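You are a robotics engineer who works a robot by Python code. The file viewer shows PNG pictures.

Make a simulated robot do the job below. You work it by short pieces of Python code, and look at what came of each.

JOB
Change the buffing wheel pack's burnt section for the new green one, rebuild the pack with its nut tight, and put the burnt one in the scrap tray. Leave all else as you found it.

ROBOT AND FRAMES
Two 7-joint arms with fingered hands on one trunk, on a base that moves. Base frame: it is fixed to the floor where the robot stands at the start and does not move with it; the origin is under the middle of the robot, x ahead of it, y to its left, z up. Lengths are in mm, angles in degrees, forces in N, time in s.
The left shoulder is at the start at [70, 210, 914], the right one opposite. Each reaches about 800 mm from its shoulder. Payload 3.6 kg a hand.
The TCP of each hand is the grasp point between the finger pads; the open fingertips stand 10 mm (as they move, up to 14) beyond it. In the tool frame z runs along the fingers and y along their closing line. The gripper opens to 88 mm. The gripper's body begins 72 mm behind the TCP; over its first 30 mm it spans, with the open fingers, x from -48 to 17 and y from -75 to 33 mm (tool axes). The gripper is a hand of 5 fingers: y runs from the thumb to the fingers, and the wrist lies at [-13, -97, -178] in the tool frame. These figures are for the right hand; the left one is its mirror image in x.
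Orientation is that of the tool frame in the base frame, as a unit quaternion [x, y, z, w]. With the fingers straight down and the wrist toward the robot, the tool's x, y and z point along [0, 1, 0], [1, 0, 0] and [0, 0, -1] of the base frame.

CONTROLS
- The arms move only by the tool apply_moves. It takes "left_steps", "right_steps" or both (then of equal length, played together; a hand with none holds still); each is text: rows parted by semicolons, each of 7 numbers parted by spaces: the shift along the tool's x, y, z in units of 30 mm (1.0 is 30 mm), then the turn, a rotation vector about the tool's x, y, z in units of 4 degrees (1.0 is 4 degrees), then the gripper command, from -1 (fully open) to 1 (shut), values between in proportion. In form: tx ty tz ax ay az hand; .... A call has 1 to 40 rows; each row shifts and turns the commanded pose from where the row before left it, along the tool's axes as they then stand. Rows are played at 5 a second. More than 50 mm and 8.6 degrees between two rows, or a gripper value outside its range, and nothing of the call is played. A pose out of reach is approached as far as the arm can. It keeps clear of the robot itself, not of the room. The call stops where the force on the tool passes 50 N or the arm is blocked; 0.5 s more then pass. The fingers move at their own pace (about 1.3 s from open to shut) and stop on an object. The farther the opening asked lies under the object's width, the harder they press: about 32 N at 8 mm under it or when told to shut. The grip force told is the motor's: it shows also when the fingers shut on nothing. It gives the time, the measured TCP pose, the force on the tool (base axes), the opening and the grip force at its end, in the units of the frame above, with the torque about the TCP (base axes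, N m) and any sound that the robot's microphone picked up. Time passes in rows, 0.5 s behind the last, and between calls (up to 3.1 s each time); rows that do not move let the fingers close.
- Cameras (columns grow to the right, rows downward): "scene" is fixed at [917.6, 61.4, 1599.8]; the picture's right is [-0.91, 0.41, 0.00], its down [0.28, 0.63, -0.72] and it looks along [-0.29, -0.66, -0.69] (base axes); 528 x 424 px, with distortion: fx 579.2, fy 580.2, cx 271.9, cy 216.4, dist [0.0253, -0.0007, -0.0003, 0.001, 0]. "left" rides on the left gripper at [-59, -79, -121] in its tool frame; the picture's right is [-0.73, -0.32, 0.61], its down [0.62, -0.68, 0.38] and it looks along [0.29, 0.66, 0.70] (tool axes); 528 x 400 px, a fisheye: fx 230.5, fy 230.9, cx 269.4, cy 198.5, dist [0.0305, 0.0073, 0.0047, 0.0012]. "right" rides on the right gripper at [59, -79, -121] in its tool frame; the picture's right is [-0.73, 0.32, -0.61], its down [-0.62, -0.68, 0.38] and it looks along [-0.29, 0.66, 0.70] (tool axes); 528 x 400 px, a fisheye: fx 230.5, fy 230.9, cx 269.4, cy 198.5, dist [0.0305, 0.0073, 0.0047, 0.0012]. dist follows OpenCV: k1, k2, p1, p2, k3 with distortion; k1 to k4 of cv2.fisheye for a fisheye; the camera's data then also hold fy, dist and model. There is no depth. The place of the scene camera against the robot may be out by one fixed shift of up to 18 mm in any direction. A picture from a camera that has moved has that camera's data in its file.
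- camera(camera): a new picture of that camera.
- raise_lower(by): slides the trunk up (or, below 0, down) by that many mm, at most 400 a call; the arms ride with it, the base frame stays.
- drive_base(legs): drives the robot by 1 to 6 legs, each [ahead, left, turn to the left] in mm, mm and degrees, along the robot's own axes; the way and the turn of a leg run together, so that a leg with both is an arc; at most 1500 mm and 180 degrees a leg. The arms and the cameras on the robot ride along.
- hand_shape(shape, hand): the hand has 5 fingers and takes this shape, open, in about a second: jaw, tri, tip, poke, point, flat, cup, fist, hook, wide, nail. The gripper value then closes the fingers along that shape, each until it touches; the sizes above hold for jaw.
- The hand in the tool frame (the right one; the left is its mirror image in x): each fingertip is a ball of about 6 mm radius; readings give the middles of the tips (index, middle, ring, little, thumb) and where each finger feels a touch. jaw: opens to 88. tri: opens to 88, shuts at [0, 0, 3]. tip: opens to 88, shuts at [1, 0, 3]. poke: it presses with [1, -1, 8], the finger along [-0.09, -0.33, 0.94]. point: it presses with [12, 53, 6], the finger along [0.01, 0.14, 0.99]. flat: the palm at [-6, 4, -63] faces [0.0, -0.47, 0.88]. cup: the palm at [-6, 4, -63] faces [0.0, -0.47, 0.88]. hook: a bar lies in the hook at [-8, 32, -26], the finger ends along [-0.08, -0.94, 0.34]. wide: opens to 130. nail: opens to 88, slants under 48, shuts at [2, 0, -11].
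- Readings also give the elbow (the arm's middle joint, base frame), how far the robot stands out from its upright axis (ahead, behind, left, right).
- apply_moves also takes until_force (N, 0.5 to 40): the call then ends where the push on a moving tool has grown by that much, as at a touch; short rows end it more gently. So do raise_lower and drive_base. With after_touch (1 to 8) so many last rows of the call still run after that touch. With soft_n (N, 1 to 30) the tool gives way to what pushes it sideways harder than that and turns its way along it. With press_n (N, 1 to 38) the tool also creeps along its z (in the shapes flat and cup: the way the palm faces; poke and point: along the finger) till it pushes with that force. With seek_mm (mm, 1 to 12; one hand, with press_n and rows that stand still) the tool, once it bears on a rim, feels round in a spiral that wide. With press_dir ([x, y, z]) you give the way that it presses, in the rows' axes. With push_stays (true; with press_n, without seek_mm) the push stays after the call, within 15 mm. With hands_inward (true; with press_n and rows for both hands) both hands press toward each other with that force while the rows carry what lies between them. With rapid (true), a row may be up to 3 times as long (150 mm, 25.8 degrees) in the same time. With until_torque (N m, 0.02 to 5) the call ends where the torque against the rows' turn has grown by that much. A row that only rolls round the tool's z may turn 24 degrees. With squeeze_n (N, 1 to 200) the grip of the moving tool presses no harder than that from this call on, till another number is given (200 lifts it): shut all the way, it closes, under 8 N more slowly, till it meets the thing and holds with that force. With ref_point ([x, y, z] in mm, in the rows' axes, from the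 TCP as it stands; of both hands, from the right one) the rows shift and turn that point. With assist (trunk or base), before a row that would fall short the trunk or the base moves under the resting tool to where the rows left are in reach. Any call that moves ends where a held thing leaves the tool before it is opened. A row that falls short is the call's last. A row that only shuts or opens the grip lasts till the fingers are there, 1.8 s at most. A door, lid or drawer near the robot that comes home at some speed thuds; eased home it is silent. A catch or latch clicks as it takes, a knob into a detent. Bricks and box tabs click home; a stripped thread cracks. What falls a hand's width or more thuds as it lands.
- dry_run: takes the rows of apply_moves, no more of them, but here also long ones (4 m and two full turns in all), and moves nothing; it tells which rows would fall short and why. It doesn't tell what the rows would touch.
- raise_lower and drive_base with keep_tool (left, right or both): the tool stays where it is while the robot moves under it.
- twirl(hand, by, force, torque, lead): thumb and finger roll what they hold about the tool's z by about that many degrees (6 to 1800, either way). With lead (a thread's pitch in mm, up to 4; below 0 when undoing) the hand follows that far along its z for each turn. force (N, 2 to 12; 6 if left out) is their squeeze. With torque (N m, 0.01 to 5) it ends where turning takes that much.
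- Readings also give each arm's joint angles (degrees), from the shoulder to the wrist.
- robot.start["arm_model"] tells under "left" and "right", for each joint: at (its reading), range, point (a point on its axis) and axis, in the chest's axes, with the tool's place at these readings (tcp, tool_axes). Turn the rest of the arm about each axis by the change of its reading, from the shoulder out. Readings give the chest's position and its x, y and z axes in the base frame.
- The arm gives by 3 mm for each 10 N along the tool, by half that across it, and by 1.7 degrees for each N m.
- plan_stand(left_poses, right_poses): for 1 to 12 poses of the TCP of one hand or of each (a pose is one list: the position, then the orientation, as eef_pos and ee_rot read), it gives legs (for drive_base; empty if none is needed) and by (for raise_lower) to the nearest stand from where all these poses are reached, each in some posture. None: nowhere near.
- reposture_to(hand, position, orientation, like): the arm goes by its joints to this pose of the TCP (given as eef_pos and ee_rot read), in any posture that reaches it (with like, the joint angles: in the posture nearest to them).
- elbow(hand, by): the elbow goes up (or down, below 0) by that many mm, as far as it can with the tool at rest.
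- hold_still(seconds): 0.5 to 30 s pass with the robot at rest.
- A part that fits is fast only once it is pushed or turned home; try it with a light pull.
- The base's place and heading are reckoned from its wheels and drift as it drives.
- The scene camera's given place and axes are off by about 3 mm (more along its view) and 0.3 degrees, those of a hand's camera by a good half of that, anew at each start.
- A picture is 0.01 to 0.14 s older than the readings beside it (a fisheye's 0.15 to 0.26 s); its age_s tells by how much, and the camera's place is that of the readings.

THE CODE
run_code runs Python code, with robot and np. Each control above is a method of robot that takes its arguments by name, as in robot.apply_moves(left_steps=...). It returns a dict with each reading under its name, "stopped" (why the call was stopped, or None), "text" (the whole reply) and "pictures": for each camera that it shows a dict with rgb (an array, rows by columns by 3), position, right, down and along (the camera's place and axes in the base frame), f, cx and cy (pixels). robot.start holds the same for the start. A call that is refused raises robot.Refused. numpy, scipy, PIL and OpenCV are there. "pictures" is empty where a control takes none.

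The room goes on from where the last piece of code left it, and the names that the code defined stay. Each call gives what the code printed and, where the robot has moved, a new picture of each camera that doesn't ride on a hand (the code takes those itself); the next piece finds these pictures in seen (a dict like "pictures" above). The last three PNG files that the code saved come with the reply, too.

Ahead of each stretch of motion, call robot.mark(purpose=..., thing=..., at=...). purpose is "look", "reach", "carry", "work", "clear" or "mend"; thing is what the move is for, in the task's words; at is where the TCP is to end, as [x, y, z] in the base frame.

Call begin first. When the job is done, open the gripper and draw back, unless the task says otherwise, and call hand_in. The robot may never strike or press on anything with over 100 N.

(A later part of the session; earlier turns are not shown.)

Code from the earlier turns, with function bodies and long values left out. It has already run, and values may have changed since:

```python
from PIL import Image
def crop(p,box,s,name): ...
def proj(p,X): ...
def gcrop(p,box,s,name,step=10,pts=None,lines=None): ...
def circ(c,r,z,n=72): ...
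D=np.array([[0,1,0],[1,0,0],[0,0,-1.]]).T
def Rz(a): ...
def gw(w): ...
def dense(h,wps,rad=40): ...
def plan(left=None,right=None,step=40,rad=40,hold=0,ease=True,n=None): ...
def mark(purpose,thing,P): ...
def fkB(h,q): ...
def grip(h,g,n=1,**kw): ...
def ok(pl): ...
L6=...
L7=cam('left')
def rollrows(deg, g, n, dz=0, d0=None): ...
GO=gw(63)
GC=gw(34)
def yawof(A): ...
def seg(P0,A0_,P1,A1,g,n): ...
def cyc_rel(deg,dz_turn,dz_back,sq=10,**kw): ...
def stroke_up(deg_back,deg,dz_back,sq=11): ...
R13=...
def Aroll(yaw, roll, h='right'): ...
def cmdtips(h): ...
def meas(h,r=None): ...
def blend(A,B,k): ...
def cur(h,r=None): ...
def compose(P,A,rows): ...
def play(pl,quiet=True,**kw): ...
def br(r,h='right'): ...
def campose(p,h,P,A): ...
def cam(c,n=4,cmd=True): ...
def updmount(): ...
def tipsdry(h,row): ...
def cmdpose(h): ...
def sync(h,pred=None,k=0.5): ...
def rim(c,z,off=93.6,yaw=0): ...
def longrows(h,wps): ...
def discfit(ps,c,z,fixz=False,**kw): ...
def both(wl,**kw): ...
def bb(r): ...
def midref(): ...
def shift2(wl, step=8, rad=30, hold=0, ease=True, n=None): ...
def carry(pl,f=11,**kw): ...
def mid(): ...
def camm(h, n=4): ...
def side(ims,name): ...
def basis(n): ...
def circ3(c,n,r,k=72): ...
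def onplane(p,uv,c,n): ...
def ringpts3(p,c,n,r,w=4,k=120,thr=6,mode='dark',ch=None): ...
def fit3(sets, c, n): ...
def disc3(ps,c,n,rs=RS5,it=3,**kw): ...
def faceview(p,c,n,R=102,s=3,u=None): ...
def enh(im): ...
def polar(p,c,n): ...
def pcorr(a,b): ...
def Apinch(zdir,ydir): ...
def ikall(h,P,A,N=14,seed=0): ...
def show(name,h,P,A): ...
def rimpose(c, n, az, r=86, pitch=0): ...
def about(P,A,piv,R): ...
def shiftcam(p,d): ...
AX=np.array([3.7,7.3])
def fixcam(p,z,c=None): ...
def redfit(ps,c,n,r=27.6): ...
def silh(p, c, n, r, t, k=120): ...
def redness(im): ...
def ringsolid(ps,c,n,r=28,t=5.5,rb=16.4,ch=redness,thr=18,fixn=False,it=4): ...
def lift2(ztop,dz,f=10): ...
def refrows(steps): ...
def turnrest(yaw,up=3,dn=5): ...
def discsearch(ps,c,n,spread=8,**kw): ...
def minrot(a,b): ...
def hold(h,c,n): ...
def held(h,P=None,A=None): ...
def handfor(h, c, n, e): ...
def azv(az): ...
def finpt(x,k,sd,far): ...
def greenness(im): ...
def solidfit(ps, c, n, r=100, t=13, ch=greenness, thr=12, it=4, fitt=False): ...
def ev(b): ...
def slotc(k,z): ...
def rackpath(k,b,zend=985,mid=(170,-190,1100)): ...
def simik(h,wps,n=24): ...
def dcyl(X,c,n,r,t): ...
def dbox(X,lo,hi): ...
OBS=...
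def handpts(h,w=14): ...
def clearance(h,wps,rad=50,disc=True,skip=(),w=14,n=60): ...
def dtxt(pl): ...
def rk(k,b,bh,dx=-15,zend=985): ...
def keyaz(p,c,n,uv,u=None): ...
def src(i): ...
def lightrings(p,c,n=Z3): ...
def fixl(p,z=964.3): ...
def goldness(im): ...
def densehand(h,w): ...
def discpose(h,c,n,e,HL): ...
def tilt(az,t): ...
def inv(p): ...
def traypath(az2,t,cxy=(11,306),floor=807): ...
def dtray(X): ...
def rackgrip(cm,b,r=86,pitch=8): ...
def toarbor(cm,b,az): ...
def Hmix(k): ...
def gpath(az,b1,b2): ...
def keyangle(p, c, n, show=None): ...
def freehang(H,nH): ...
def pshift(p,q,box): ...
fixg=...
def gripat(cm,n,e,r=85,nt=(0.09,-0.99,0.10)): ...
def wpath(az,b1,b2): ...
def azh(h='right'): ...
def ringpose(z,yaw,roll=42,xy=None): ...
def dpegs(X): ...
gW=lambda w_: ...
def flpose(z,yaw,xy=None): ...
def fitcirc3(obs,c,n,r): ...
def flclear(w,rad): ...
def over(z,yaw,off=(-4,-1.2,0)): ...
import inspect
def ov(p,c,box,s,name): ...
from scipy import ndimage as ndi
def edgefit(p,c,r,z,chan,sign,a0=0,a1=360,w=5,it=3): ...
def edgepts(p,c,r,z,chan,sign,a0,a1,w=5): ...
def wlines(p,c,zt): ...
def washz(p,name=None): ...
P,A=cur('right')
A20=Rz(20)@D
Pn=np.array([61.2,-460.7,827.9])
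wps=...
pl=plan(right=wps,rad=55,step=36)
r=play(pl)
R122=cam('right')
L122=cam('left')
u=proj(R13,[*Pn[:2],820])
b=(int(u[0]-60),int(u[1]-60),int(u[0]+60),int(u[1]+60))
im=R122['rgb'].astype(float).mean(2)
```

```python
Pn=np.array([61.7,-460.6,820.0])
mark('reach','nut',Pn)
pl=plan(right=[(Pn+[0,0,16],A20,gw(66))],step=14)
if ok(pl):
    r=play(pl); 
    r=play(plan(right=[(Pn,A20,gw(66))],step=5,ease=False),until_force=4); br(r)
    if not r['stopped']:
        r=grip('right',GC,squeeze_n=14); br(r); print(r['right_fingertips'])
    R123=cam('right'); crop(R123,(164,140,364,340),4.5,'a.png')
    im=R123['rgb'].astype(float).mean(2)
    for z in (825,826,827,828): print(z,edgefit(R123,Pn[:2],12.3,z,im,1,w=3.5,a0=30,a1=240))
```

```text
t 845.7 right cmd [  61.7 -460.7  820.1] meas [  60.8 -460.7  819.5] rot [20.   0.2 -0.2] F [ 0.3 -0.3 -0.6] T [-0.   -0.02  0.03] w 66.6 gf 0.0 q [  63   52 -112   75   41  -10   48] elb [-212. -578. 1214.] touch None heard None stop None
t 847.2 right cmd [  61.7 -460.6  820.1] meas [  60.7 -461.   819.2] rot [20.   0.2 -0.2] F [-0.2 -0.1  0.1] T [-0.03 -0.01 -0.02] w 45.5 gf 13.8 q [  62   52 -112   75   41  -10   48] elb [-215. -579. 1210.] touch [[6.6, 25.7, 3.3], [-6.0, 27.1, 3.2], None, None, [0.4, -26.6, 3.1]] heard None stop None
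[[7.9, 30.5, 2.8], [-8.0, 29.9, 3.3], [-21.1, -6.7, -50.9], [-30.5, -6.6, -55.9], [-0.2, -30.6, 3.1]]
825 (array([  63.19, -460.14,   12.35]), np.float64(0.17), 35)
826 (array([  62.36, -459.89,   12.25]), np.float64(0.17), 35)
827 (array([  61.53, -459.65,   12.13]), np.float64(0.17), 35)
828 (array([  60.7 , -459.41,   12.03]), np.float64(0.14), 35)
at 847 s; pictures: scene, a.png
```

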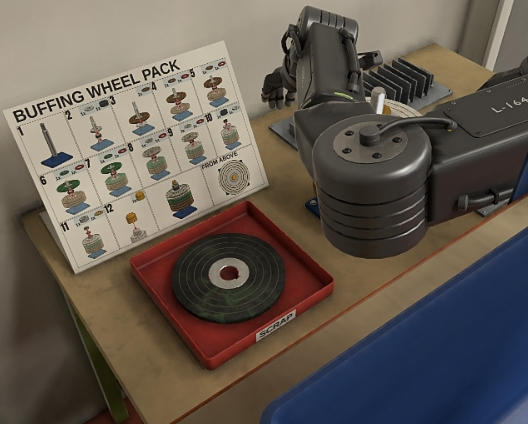

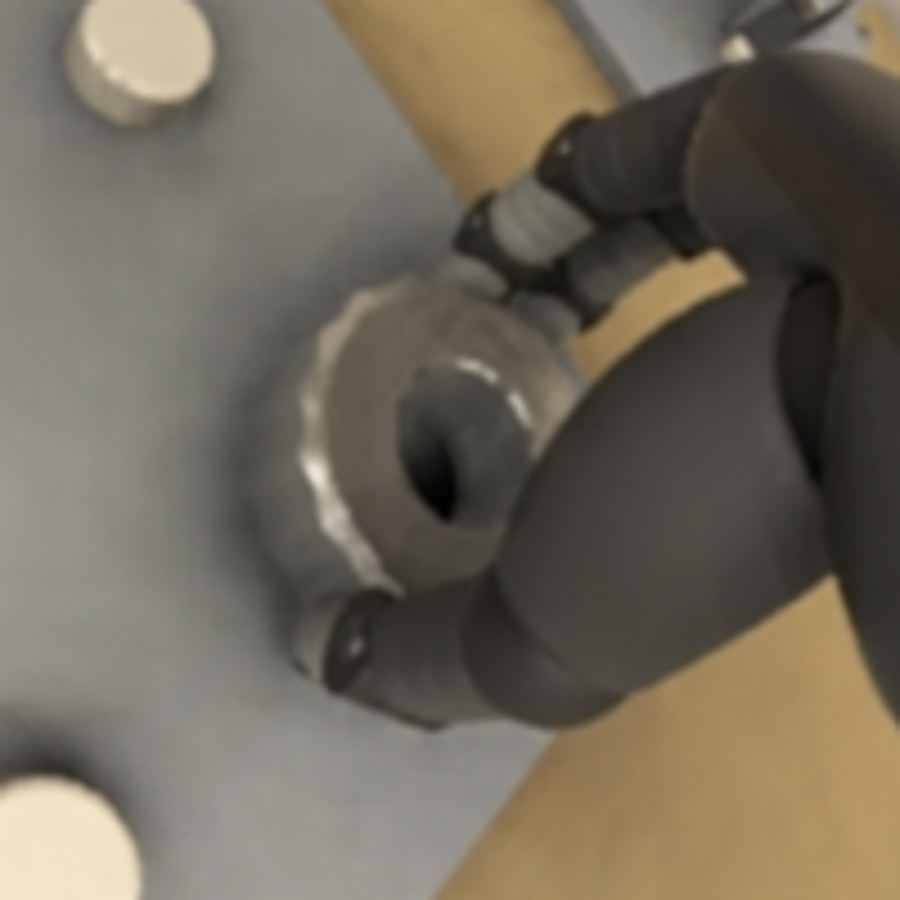

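```python
P,A=cur('right'); A130=Rz(130)@D
Pa=np.array([3.7,7.4,1101])
wps=[(P+[0,0,110],A),([30,-270,1085],Rz(52)@D),([10,-50,1118],Rz(112)@D),([*Pa[:2],1116],A130),(Pa,A130)]
print(clearance('right',wps,rad=70,disc=False,w=46,skip=('bench','nut','pegs')))
pl=plan(right=wps,rad=70,step=32)
f,Lp=dense('right',wps,70); 
print(min(np.hypot(*(f(s)[0][:2]-AX))-26-12 if f(s)[0][2]-14<1084 else 999 for s in np.linspace(0,Lp,200)), min(np.hypot(*(f(s)[0][:2]-AX))-26-100 if f(s)[0][2]-14<1020 else 999 for s in np.linspace(0,Lp,200)))
if ok(pl):
    mark('carry','nut',[*Pa[:2],1063])
    r=play(pl); br(r)
    R124=cam('right'); L124=cam('left')
    Lf=fixg(L124,1003.8); Rf=fixg(R124,1003.8); zt=cur('right')[0][2]+6.8
    def nlines(p,c,zt): return [proj(p,circ(c,26,zt)),proj(p,circ(c,12.25,zt)),proj(p,circ(c,26,zt-20))]
    gcrop(Lf,(370,0,490,150),7,'b.png',10,lines=nlines(Lf,AX,zt)); gcrop(Rf,(184,180,324,320),7,'a.png',10,lines=nlines(Rf,AX,zt))
```

```text
{('hand', 'arbor'): (24, np.float64(1.0))}
153.65755079165422 217.7097901410434
t 856.3 right cmd [   3.5    7.2 1101.1] meas [   2.1    6.9 1101.6] rot [130.1   0.1  -0.3] F [-1.6  0.5 -2.2] T [-0.03 -0.01  0.  ] w 44.8 gf 14.0 q [ 87  -4 -93  57 124 -74 -75] elb [ -92. -303. 1303.] touch [[7.0, 26.1, 3.3], [-7.5, 27.4, 2.9], None, None, [-0.3, -26.4, 3.0]] heard None stop None
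  bias [ 0.5 -1.5 -0.5] 0.18 369
  bias [-1.4 -1.9 -0.8] 0.18 322
at 857 s; pictures: scene, b.png, a.png
```

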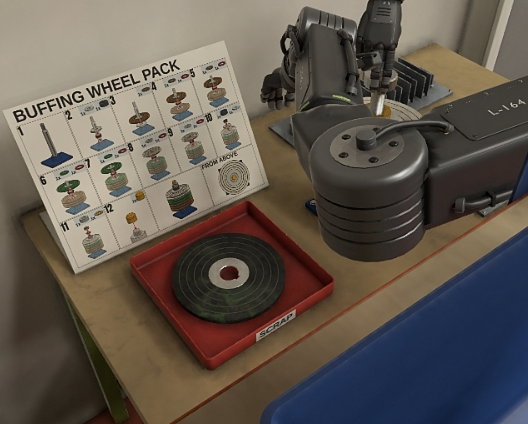

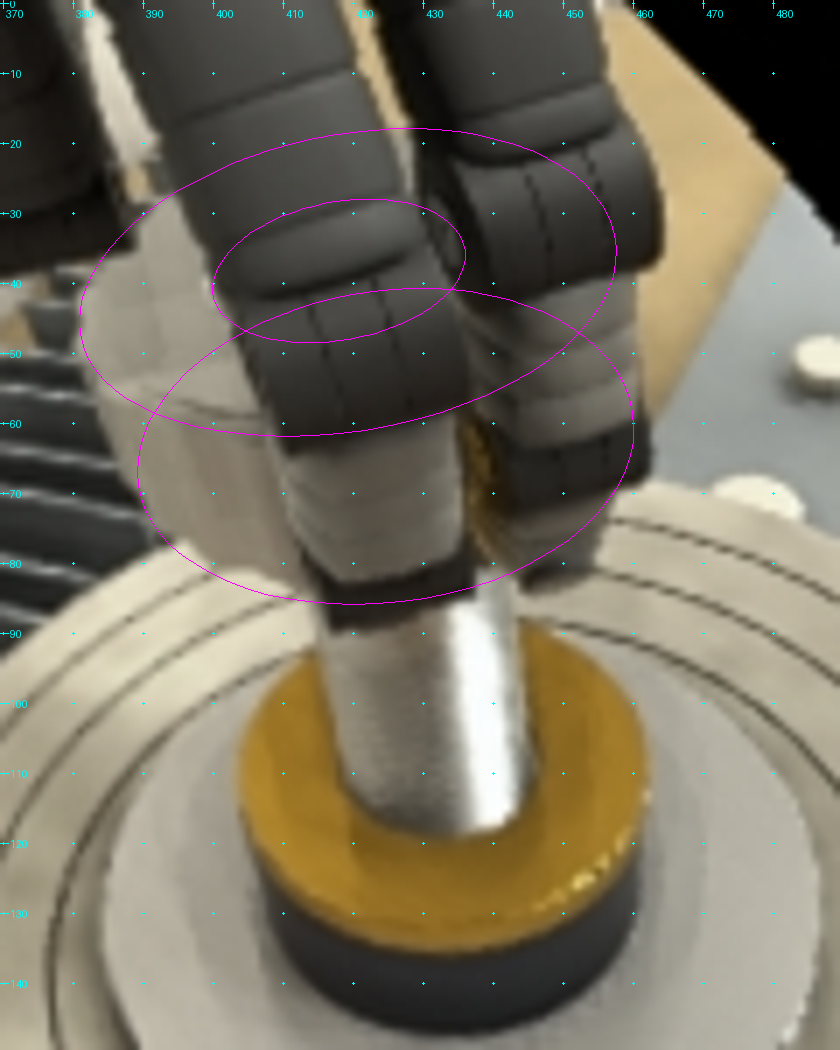

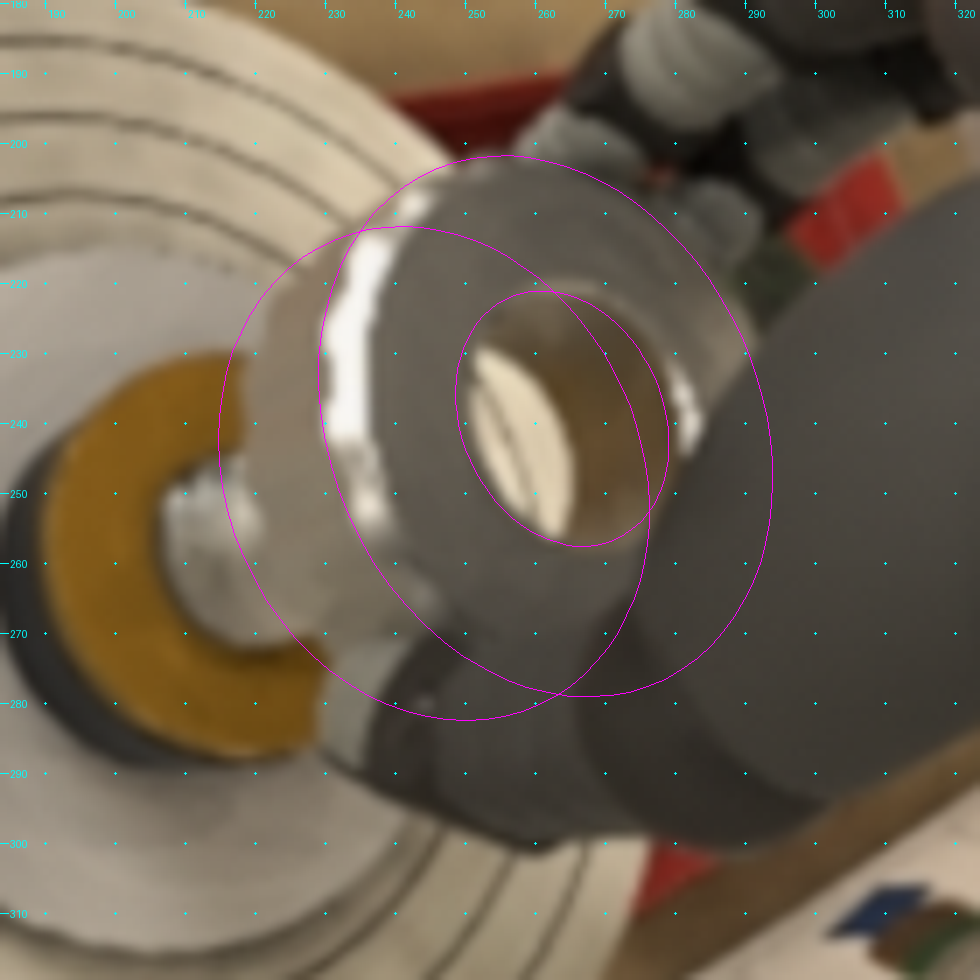

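```python
Pd=np.array([3.3,7.1,1058])
pl=plan(right=[([*Pd[:2],1093],A130),(Pd,A130)],step=4.5,ease=False,rad=3)
if ok(pl):
    r=play(pl,until_force=4.5); br(r)
    R125=cam('right'); L125=cam('left'); crop(R125,(164,140,364,340),4.5,'a.png'); gcrop(L125,(380,20,510,170),6,'b.png',10)
```

```text
t 861.8 right cmd [   3.     7.2 1059.8] meas [   3.3    6.7 1060.4] rot [130.    0.    0.1] F [ 1.8 -1.  -1.5] T [ 0.02 -0.05 -0.06] w 44.6 gf 14.1 q [ 83  -4 -95  55 124 -71 -78] elb [ -99. -298. 1284.] touch [[6.4, 25.9, 2.6], [-5.8, 26.6, 3.4], None, None, [1.5, -26.1, 3.2]] heard None stop stopped in row 10 (right hand): the force on the tool changed by as much as was asked; the commanded pose now lies on the row's line, as far along as the tool got
at 862 s; pictures: scene, a.png, b.png
```

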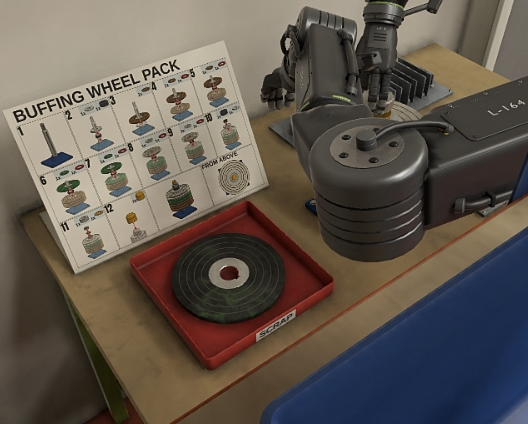

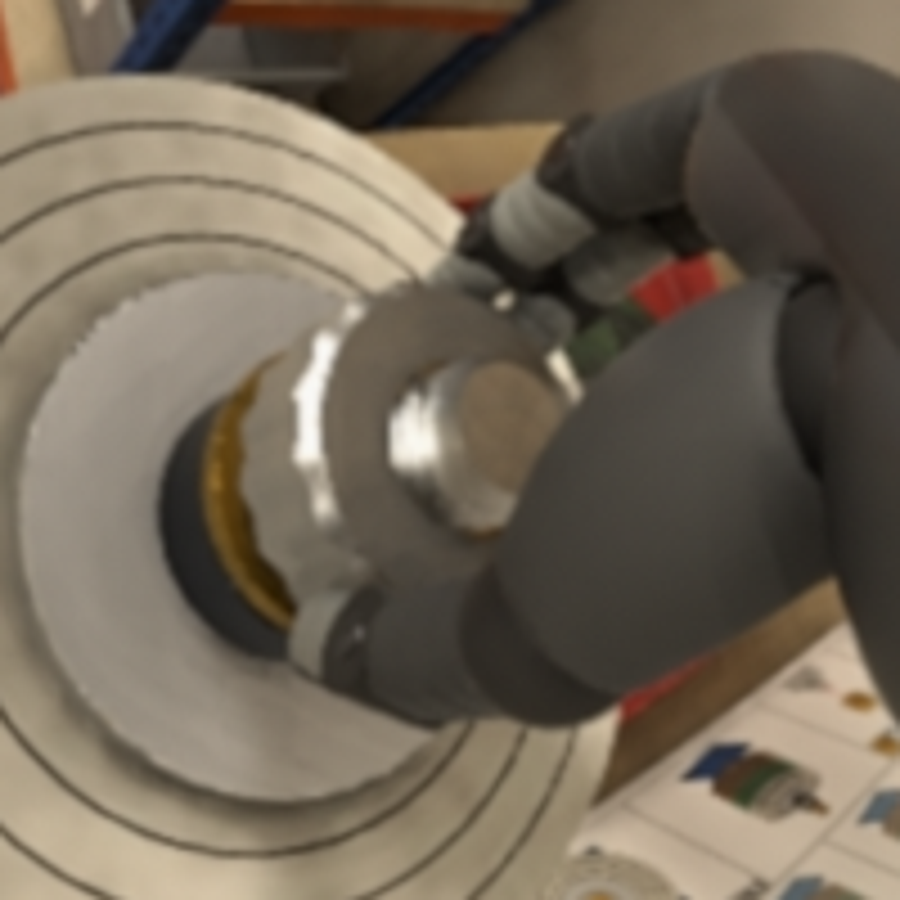

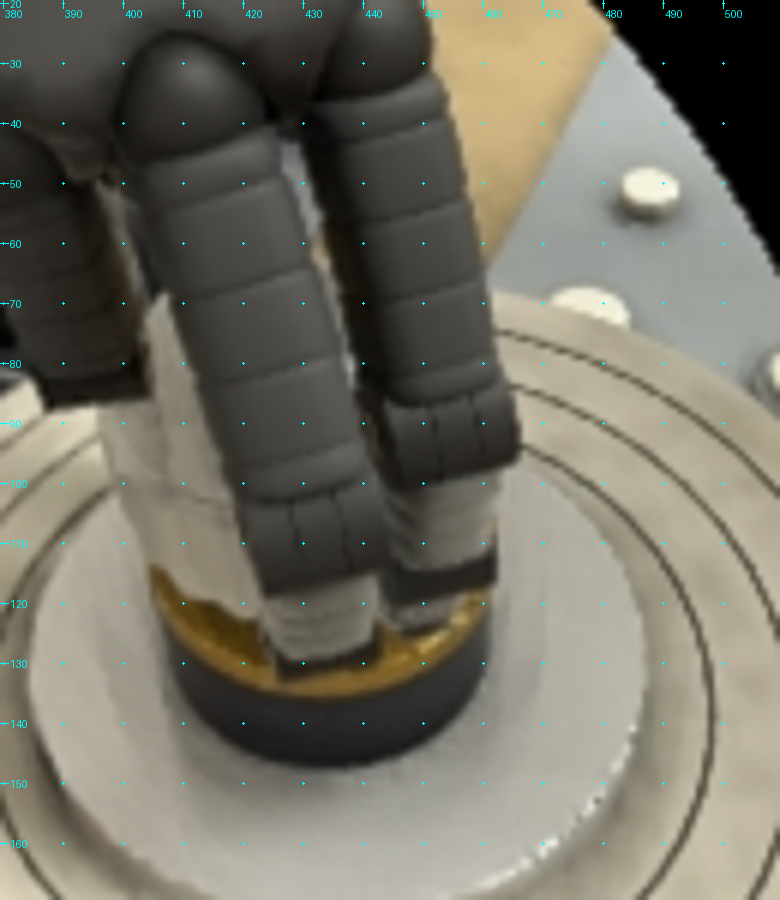

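```python
mark('work','nut',[3.6,7.3,1051])
pl={'right':rollrows(-122,GC,7,-2.2)}
if ok(pl):
    r=play(pl,until_torque=0.35,squeeze_n=12); br(r); print(r['right_fingertips'])
    R126=cam('right'); L126=cam('left'); crop(R126,(164,140,364,340),4.5,'a.png')
    Lf=fixg(L126,1003.8); gcrop(Lf,(380,20,510,170),7,'b.png',10,lines=[proj(Lf,circ(AX,26,1046)),proj(Lf,circ(AX,26,1066))])
```

```text
t 864.4 right cmd [   3.8    7.  1056.8] meas [   3.1    7.4 1058.7] rot [ 8.   0.1 -0.1] F [0.1 0.5 1.6] T [0.03 0.01 0.05] w 44.9 gf 11.8 q [  92   -4 -106   92   53  -76   98] elb [ -94. -303. 1319.] touch [[7.5, 27.2, 2.6], [-5.7, 26.6, 4.5], None, None, [1.0, -26.1, 1.8]] heard None stop None
[[8.4, 29.2, 3.2], [-7.5, 29.6, 3.4], [-20.4, -4.5, -54.9], [-30.6, -3.7, -59.3], [1.0, -30.7, 1.7]]
  bias [ 0.7 -1.5 -0.7] 0.18 342
at 865 s; pictures: scene, a.png, b.png
```

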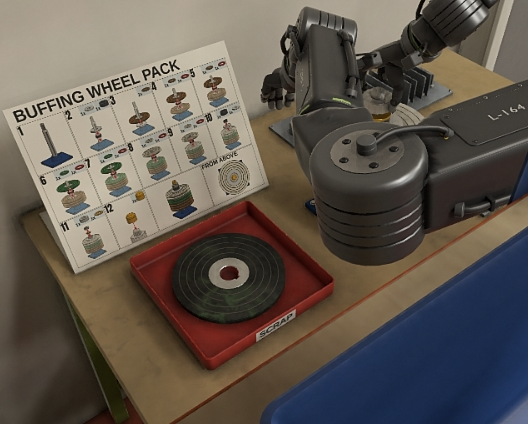

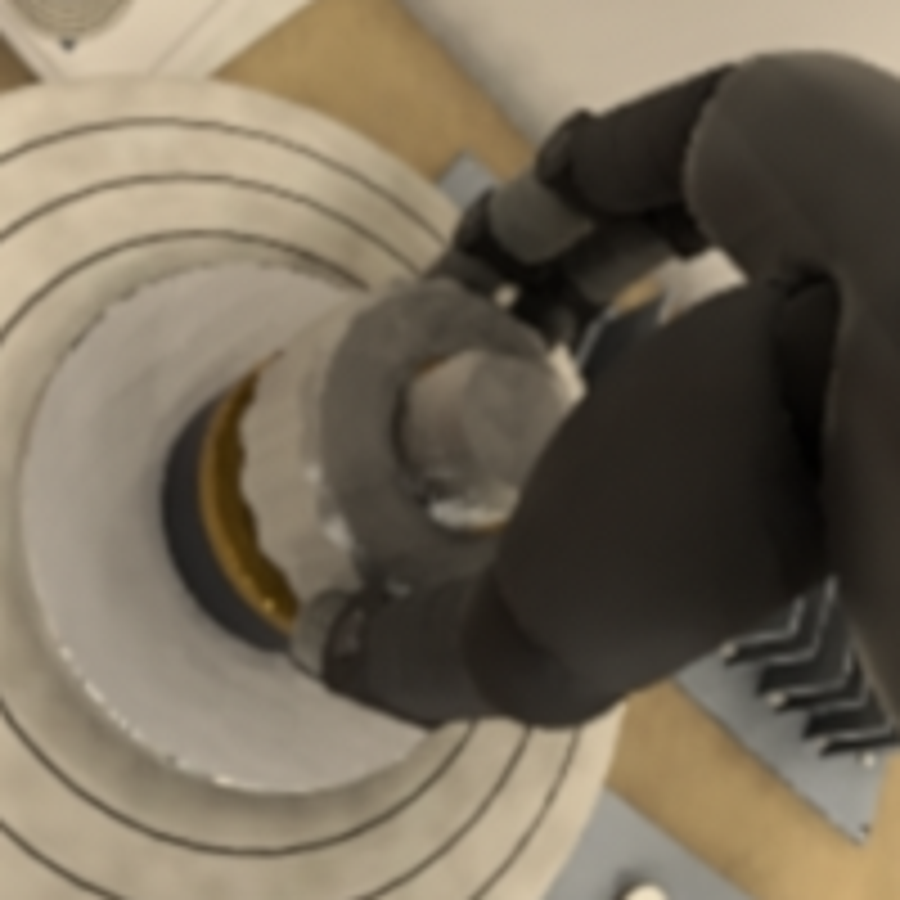

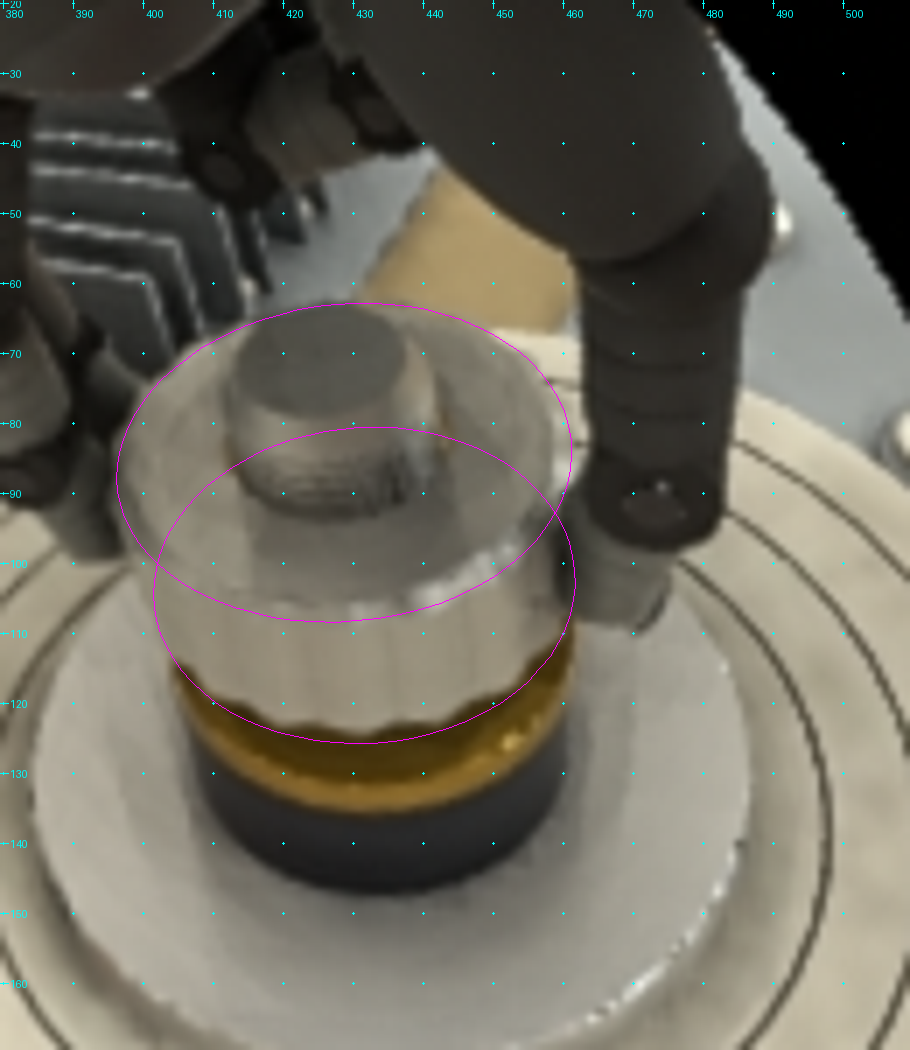

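```python
AXN=np.array([3.5,7.2])
def nutz(p,z0):
    import io,contextlib
    with contextlib.redirect_stdout(io.StringIO()): q=fixg(p,1003.8)
    im=q['rgb'].astype(float); ch=(im[...,0]-im[...,2])/(im[...,0]+im[...,2]+20); zs=[]
    for a in np.radians(np.arange(95,150,2.5)):
        zz=np.linspace(z0-5,z0+5,101); X=np.c_[np.full(101,AX[0]+25.6*np.cos(a)),np.full(101,AX[1]+25.6*np.sin(a)),zz]
        uv=proj(q,X); v=ndi.map_coordinates(im[...,2],[uv[:,1],uv[:,0]],order=3); zs.append(zz[np.gradient(ndi.gaussian_filter1d(v,3)).argmax()])
    return round(float(np.median(zs)),2),q
def stroke_dn(z0,z1,y0=130,y1=8,sq=12,tq=0.35):
    P,A=cur('right'); Pa=np.array([*AXN,z0]); Pb=np.array([*AXN,z1])
    rows=[[0]*6+[GO]]+seg(P,A,Pa,Rz(y0)@D,GO,7)+[[0]*6+[GC]]+seg(Pa,Rz(y0)@D,Pb,Rz(y1)@D,GC,7)
    pl={'right':rows}
    if not ok(pl): raise Exception('dry')
    return play(pl,squeeze_n=sq,until_torque=tq)
zb,_=nutz(L126,1047); print(zb); ZB=[zb]; NT=122
for k in range(3):
    z0=ZB[-1]+12.0
    r=stroke_dn(z0,z0-2.2); br(r); NT+=122
    L127=cam('left'); zb,q=nutz(L127,ZB[-1]-1); ZB.append(zb); print('nut bottom',zb)
    if r['stopped']: break
gcrop(q,(380,20,510,170),7,'b.png',10)
```

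```text
1048.0
t 873.0 right cmd [   3.3    7.  1057.9] meas [   2.6    7.8 1059.2] rot [ 8.  -0.1 -0.1] F [1.7 2.9 2.6] T [-0.   -0.02  0.06] w 46.0 gf 12.0 q [  88   -3 -102   92   50  -79   96] elb [ -93. -309. 1304.] touch [[6.7, 26.5, 3.1], [-7.4, 27.6, 2.9], None, None, [0.4, -26.3, 1.1]] heard None stop None
nut bottom 1047.0
t 881.1 right cmd [   3.6    7.1 1056.9] meas [   3.6    6.5 1058. ] rot [ 8.3 -0.2  0.3] F [1.7 3.5 2.6] T [ 0.01 -0.    0.08] w 46.0 gf 11.6 q [  90   -3 -103   92   51  -78   97] elb [ -93. -306. 1304.] touch [[5.7, 25.9, 3.4], [-5.9, 27.1, 3.4], None, None, [0.0, -26.0, 2.2]] heard None stop None
nut bottom 1046.55
t 888.1 right cmd [   3.5    7.1 1056.1] meas [   3.4    6.6 1057.8] rot [ 8.1 -0.3  0.3] F [2.7 2.6 2.4] T [0.04 0.01 0.06] w 46.0 gf 12.4 q [  89   -3 -103   92   50  -78   97] elb [ -95. -305. 1302.] touch [[7.3, 25.7, 3.1], [-6.8, 27.0, 3.1], None, None, [0.7, -26.1, 1.6]] heard None stop None
nut bottom 1045.8
at 888 s; pictures: scene, b.png
```

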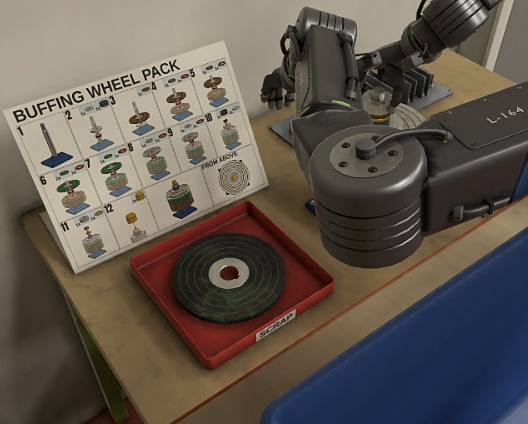

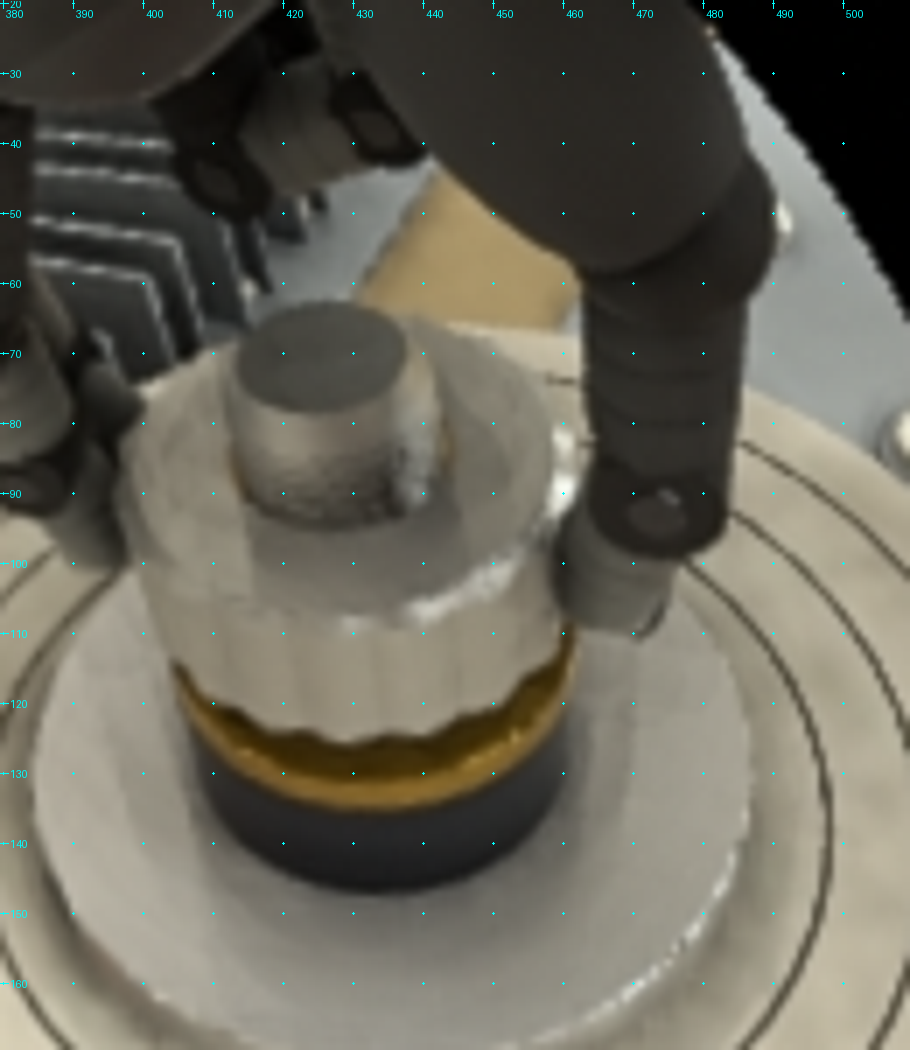

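```python
AXN=np.array([3.7,7.5])
def strokes_dn(zb,n,per=0.75,y0=130,y1=8,sq=12,tq=0.35):
    P,A=cur('right'); rows=[]
    for k in range(n):
        z0=zb+12.5-per*k; Pa=np.array([*AXN,z0]); Pb=np.array([*AXN,z0-per-0.9])
        rows+=[[0]*6+[GO]]+seg(P,A,Pa,Rz(y0)@D,GO,7)+[[0]*6+[GC]]+seg(Pa,Rz(y0)@D,Pb,Rz(y1)@D,GC,7)
        P,A=Pb,Rz(y1)@D
    pl={'right':rows}
    if not ok(pl): raise Exception('dry')
    return play(pl,squeeze_n=sq,until_torque=tq)
for k in range(3):
    r=strokes_dn(ZB[-1],2); br(r); NT+=244
    L127=cam('left',2); zb,q=nutz(L127,ZB[-1]-1.5); ZB.append(zb); print('nut bottom',zb)
    if r['stopped'] or zb<1040.5: break
gcrop(q,(380,20,510,170),7,'b.png',10)
```

```text
t 901.0 right cmd [   3.5    7.4 1056. ] meas [   2.6    7.  1057.6] rot [ 8.1 -0.1  0.5] F [1.2 1.2 1.8] T [-0.    0.04  0.06] w 46.0 gf 12.0 q [  88   -3 -102   92   49  -79   96] elb [ -92. -309. 1300.] touch [[6.8, 26.5, 3.1], [-6.7, 26.7, 3.1], None, None, [0.3, -25.7, 1.3]] heard None stop None
nut bottom 1044.45
t 913.0 right cmd [   3.6    7.4 1054.4] meas [   3.4    8.  1054.1] rot [ 8.3 -0.3  0.2] F [0.3 1.8 1. ] T [0.01 0.03 0.04] w 45.6 gf 12.1 q [  89   -3 -103   92   50  -78   97] elb [ -93. -306. 1300.] touch [[6.2, 25.6, 2.9], [-6.0, 25.8, 3.0], None, None, [-0.4, -25.7, 2.7]] heard None stop None
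nut bottom 1043.1
t 925.3 right cmd [   3.1    7.6 1052.3] meas [   2.7    7.7 1052.9] rot [ 8.2 -0.   0.1] F [0.8 2.9 1.9] T [0.   0.02 0.07] w 46.1 gf 11.7 q [  89   -3 -104   92   50  -78   97] elb [ -92. -305. 1298.] touch [[7.0, 25.8, 2.5], [-7.0, 26.9, 2.9], None, None, [-0.3, -26.0, 2.3]] heard None stop None
nut bottom 1041.8
at 925 s; pictures: scene, b.png
```

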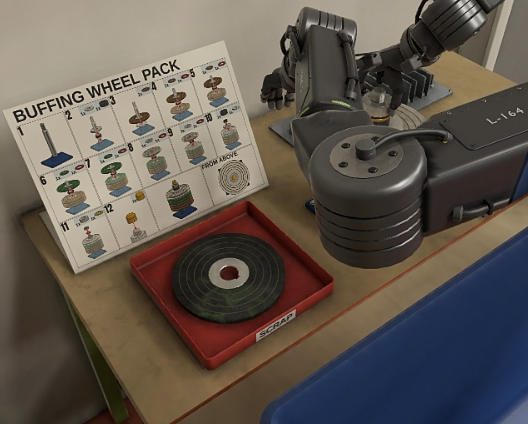

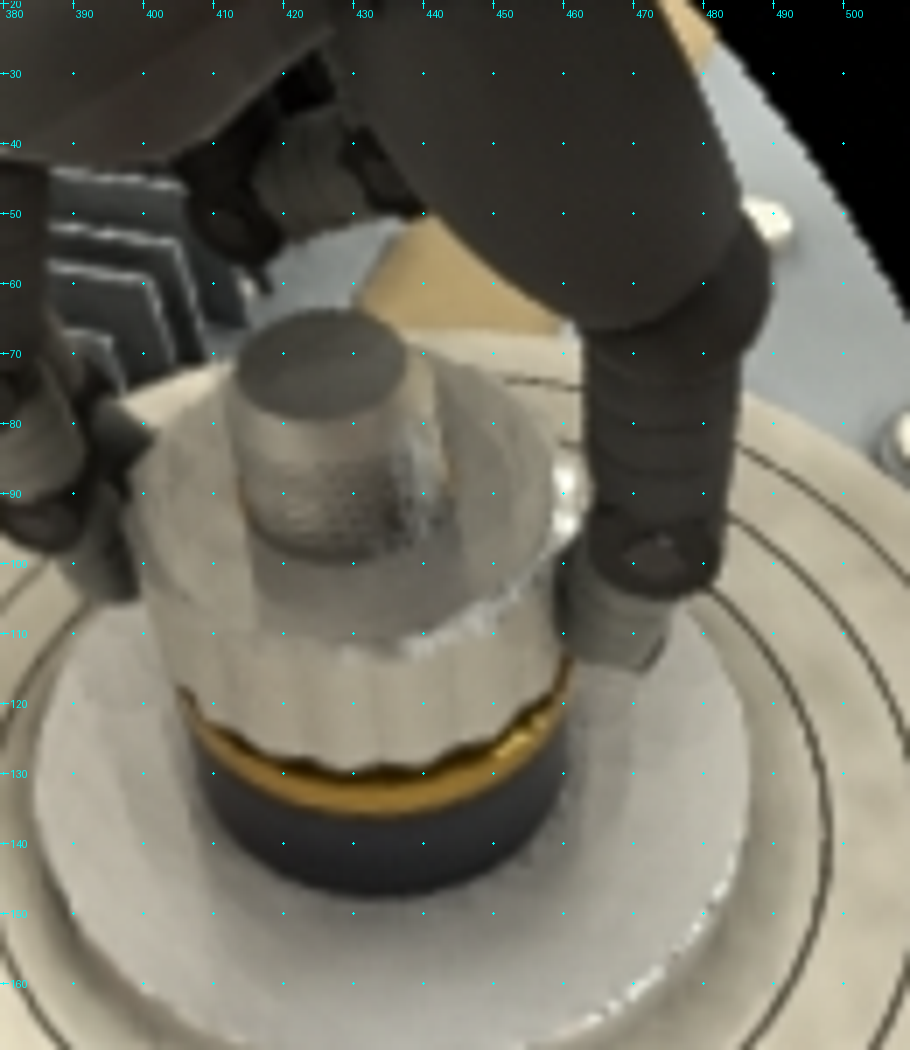

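```python
z6,q6=nutz(L6,1037); print('original nut bottom',z6)
for k in range(4):
    n=2 if ZB[-1]>z6+1.6 else 1
    r=strokes_dn(ZB[-1],n,per=0.68); br(r); NT+=122*n
    L127=cam('left',2); zb,q=nutz(L127,ZB[-1]-0.7*n); ZB.append(zb); print('nut bottom',zb)
    if r['stopped'] or abs(r['right_torque'][2])>0.2: break
I=Image.new('RGB',(1600,900))
for i,p in enumerate((q6,q)):
    u=proj(p,[*AX,1040]); b=(int(u[0]-40),int(u[1]-50),int(u[0]+40),int(u[1]+40))
    I.paste(gcrop(p,b,10,'a.png',0),(800*i,0))
I.save('a.png')
```

```text
original nut bottom 1040.6
t 933.2 right cmd [   3.8    7.4 1052.5] meas [   3.7    8.  1052.4] rot [ 8.2 -0.1  0.1] F [0.2 0.7 0.7] T [-0.01  0.    0.06] w 45.5 gf 12.2 q [  88   -3 -103   92   50  -78   97] elb [ -92. -308. 1299.] touch [[7.1, 25.9, 2.3], [-5.5, 26.3, 3.4], None, None, [0.2, -27.6, 2.7]] heard None stop None
nut bottom 1041.05
t 940.3 right cmd [   3.8    7.3 1051.6] meas [   4.1    5.9 1052.2] rot [ 8.7  0.1 -0.1] F [-0.5 -2.4  1.6] T [ 0.03 -0.02  0.39] w 44.8 gf 11.5 q [  89   -3 -103   92   50  -78   96] elb [ -92. -305. 1300.] touch [[6.5, 26.3, 2.5], [-5.2, 26.0, 2.4], None, None, [-4.3, -26.5, 2.0]] heard None stop None
nut bottom 1040.35
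at 941 s; pictures: scene, a.png
```

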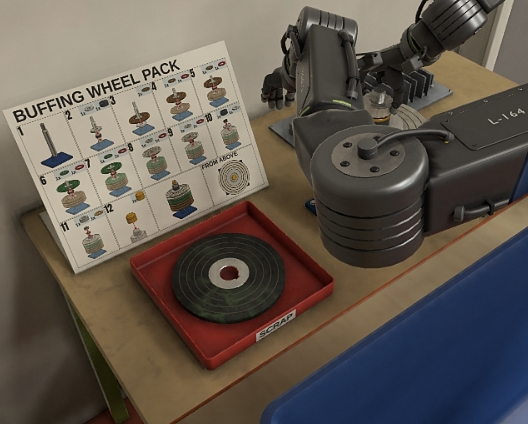

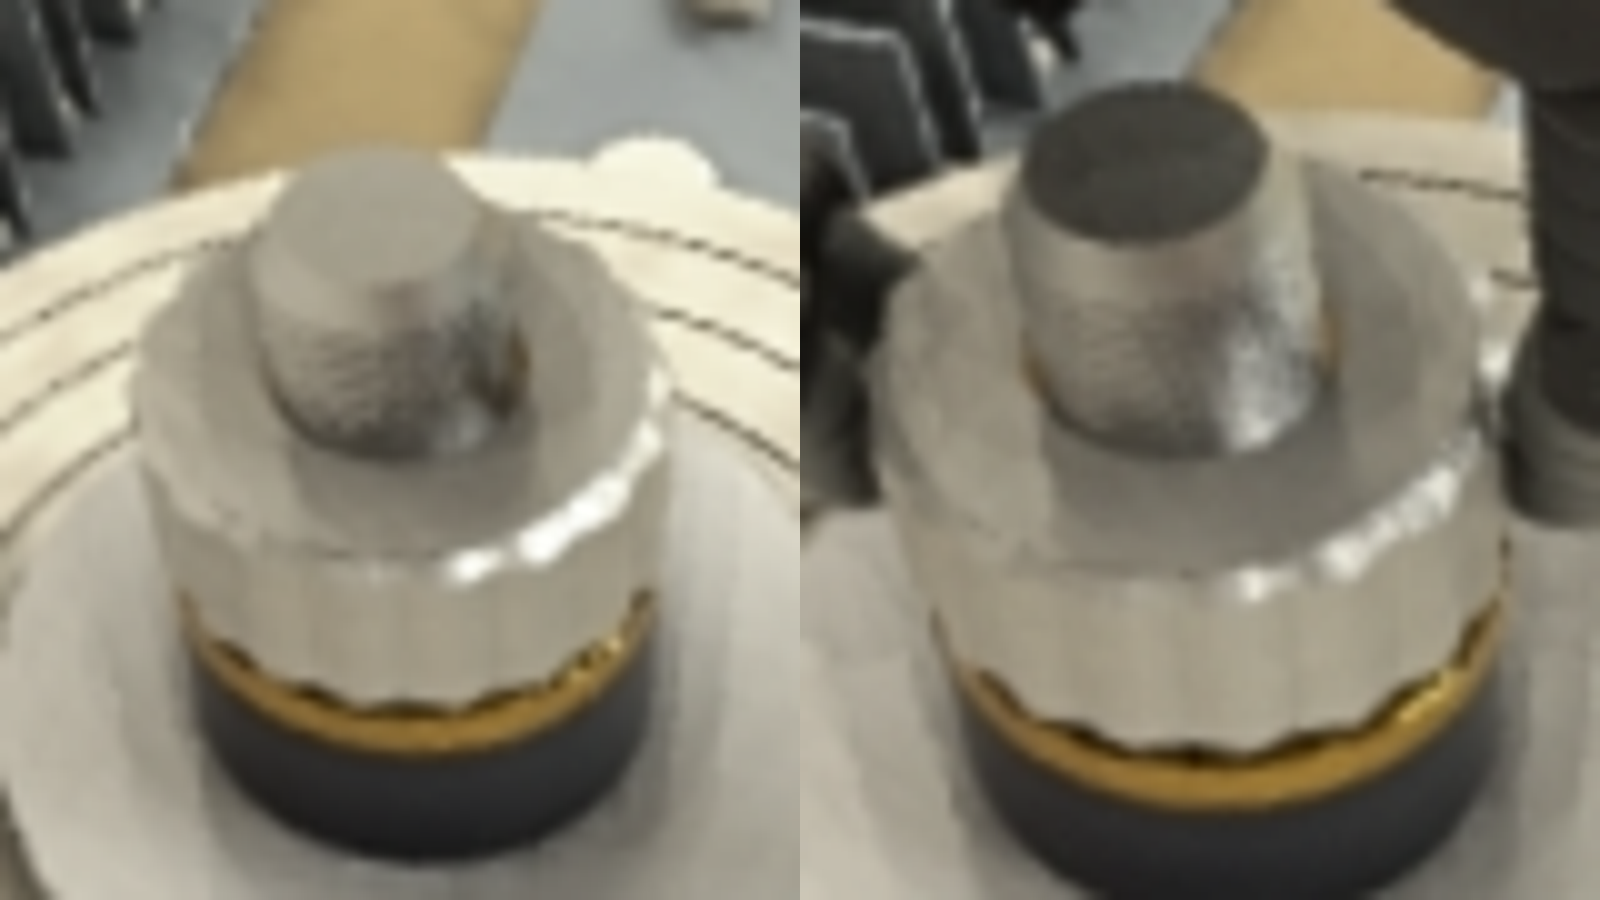

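```python
P,A=cur('right'); Pa=np.array([*AXN,1052.6]); Ya=Rz(85)@D
pl={'right':[[0]*6+[GO]]+seg(P,A,Pa,Ya,GO,5)}
if ok(pl):
    r=play(pl)
    r=grip('right',1,squeeze_n=200); br(r); T0=r['right_torque'][2]
    L128=cam('left',2)
    r=play({'right':[[0,0,0.02/30,0,0,0.75,1]]*22},until_torque=1.1); br(r); print(r['right_fingertips'])
    L129=cam('left',2); print(nutz(L129,1040)[0])
    I=Image.new('RGB',(1600,900))
    for i,p in enumerate((L128,L129)): I.paste(gcrop(p,(390,60,470,150),10,'a.png',0),(800*i,0))
    I.save('a.png')
```

```text
t 947.4 right cmd [   4.1    7.5 1051.9] meas [   4.6    6.4 1052.2] rot [84.9  0.1  0.1] F [ 0.1 -0.3  0. ] T [-0.05  0.03 -0.07] w 37.6 gf 32.5 q [ 84   8 -97  83  92 -45 -12] elb [ -89. -365. 1275.] touch [[6.7, 26.1, 3.2], [-6.8, 26.1, 2.4], None, None, [0.7, -26.2, 2.7]] heard None stop None
t 950.9 right cmd [   1.1    8.7 1051.9] meas [   0.5    9.6 1051.6] rot [60.2 -0.2  0.3] F [-2.4  2.  -0.2] T [0.07 0.04 0.86] w 32.7 gf 31.9 q [  88    8 -103   93   65  -44   38] elb [ -85. -366. 1302.] touch [[8.2, 24.2, 2.4], [-7.9, 26.7, 3.2], None, None, [-8.8, -26.2, 2.1]] heard None stop stopped in row 10 (right hand): the torque grew by the amount asked; the commanded pose is now the measured one
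[[9.0, 26.8, 2.2], [-7.8, 28.6, 3.2], [-20.9, -3.9, -55.4], [-31.1, -4.7, -59.1], [-10.5, -29.7, 1.4]]
1040.15
at 951 s; pictures: scene, a.png
```

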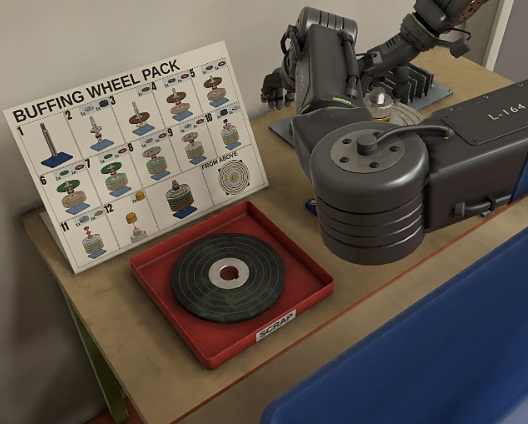

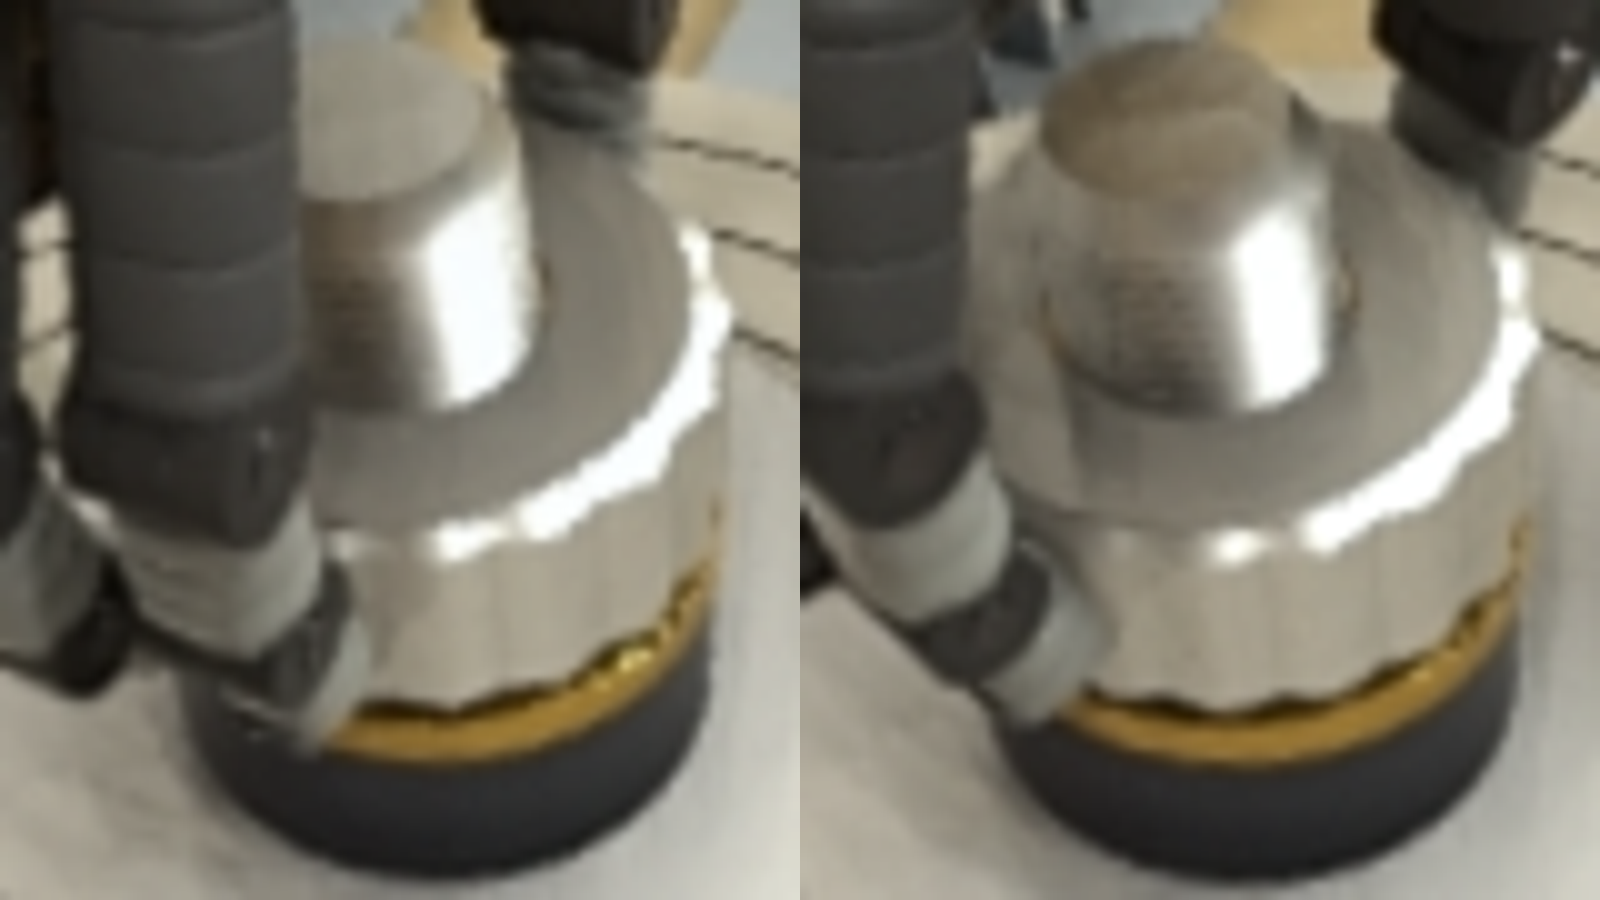

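```python
import io,contextlib
def unwrap(p,r=26,z0=1034,z1=1062):
    with contextlib.redirect_stdout(io.StringIO()): q=fixg(p,1003.8)
    az=np.radians(np.arange(60,200,0.125)); zz=np.arange(z1,z0,-0.2)
    AA,ZZ=np.meshgrid(az,zz); X=np.c_[(AX[0]+r*np.cos(AA)).ravel(),(AX[1]+r*np.sin(AA)).ravel(),ZZ.ravel()]
    uv=proj(q,X); im=np.stack([ndi.map_coordinates(q['rgb'][...,c].astype(float),[uv[:,1],uv[:,0]],order=3) for c in range(3)],-1).reshape(len(zz),len(az),3)
    return np.clip(im,0,255).astype(np.uint8)
ims=[unwrap(p) for p in (L6,L7,L127,L128,L129)]
I=Image.fromarray(np.vstack(ims)); from PIL import ImageDraw; d=ImageDraw.Draw(I)
for a in range(60,200,10): d.text(((a-60)*8,0),str(a),fill=(0,255,255)); d.line([((a-60)*8,0),((a-60)*8,10)],fill=(0,255,255))
I.save('a.png')
```

```text
at 951 s; pictures: a.png
```

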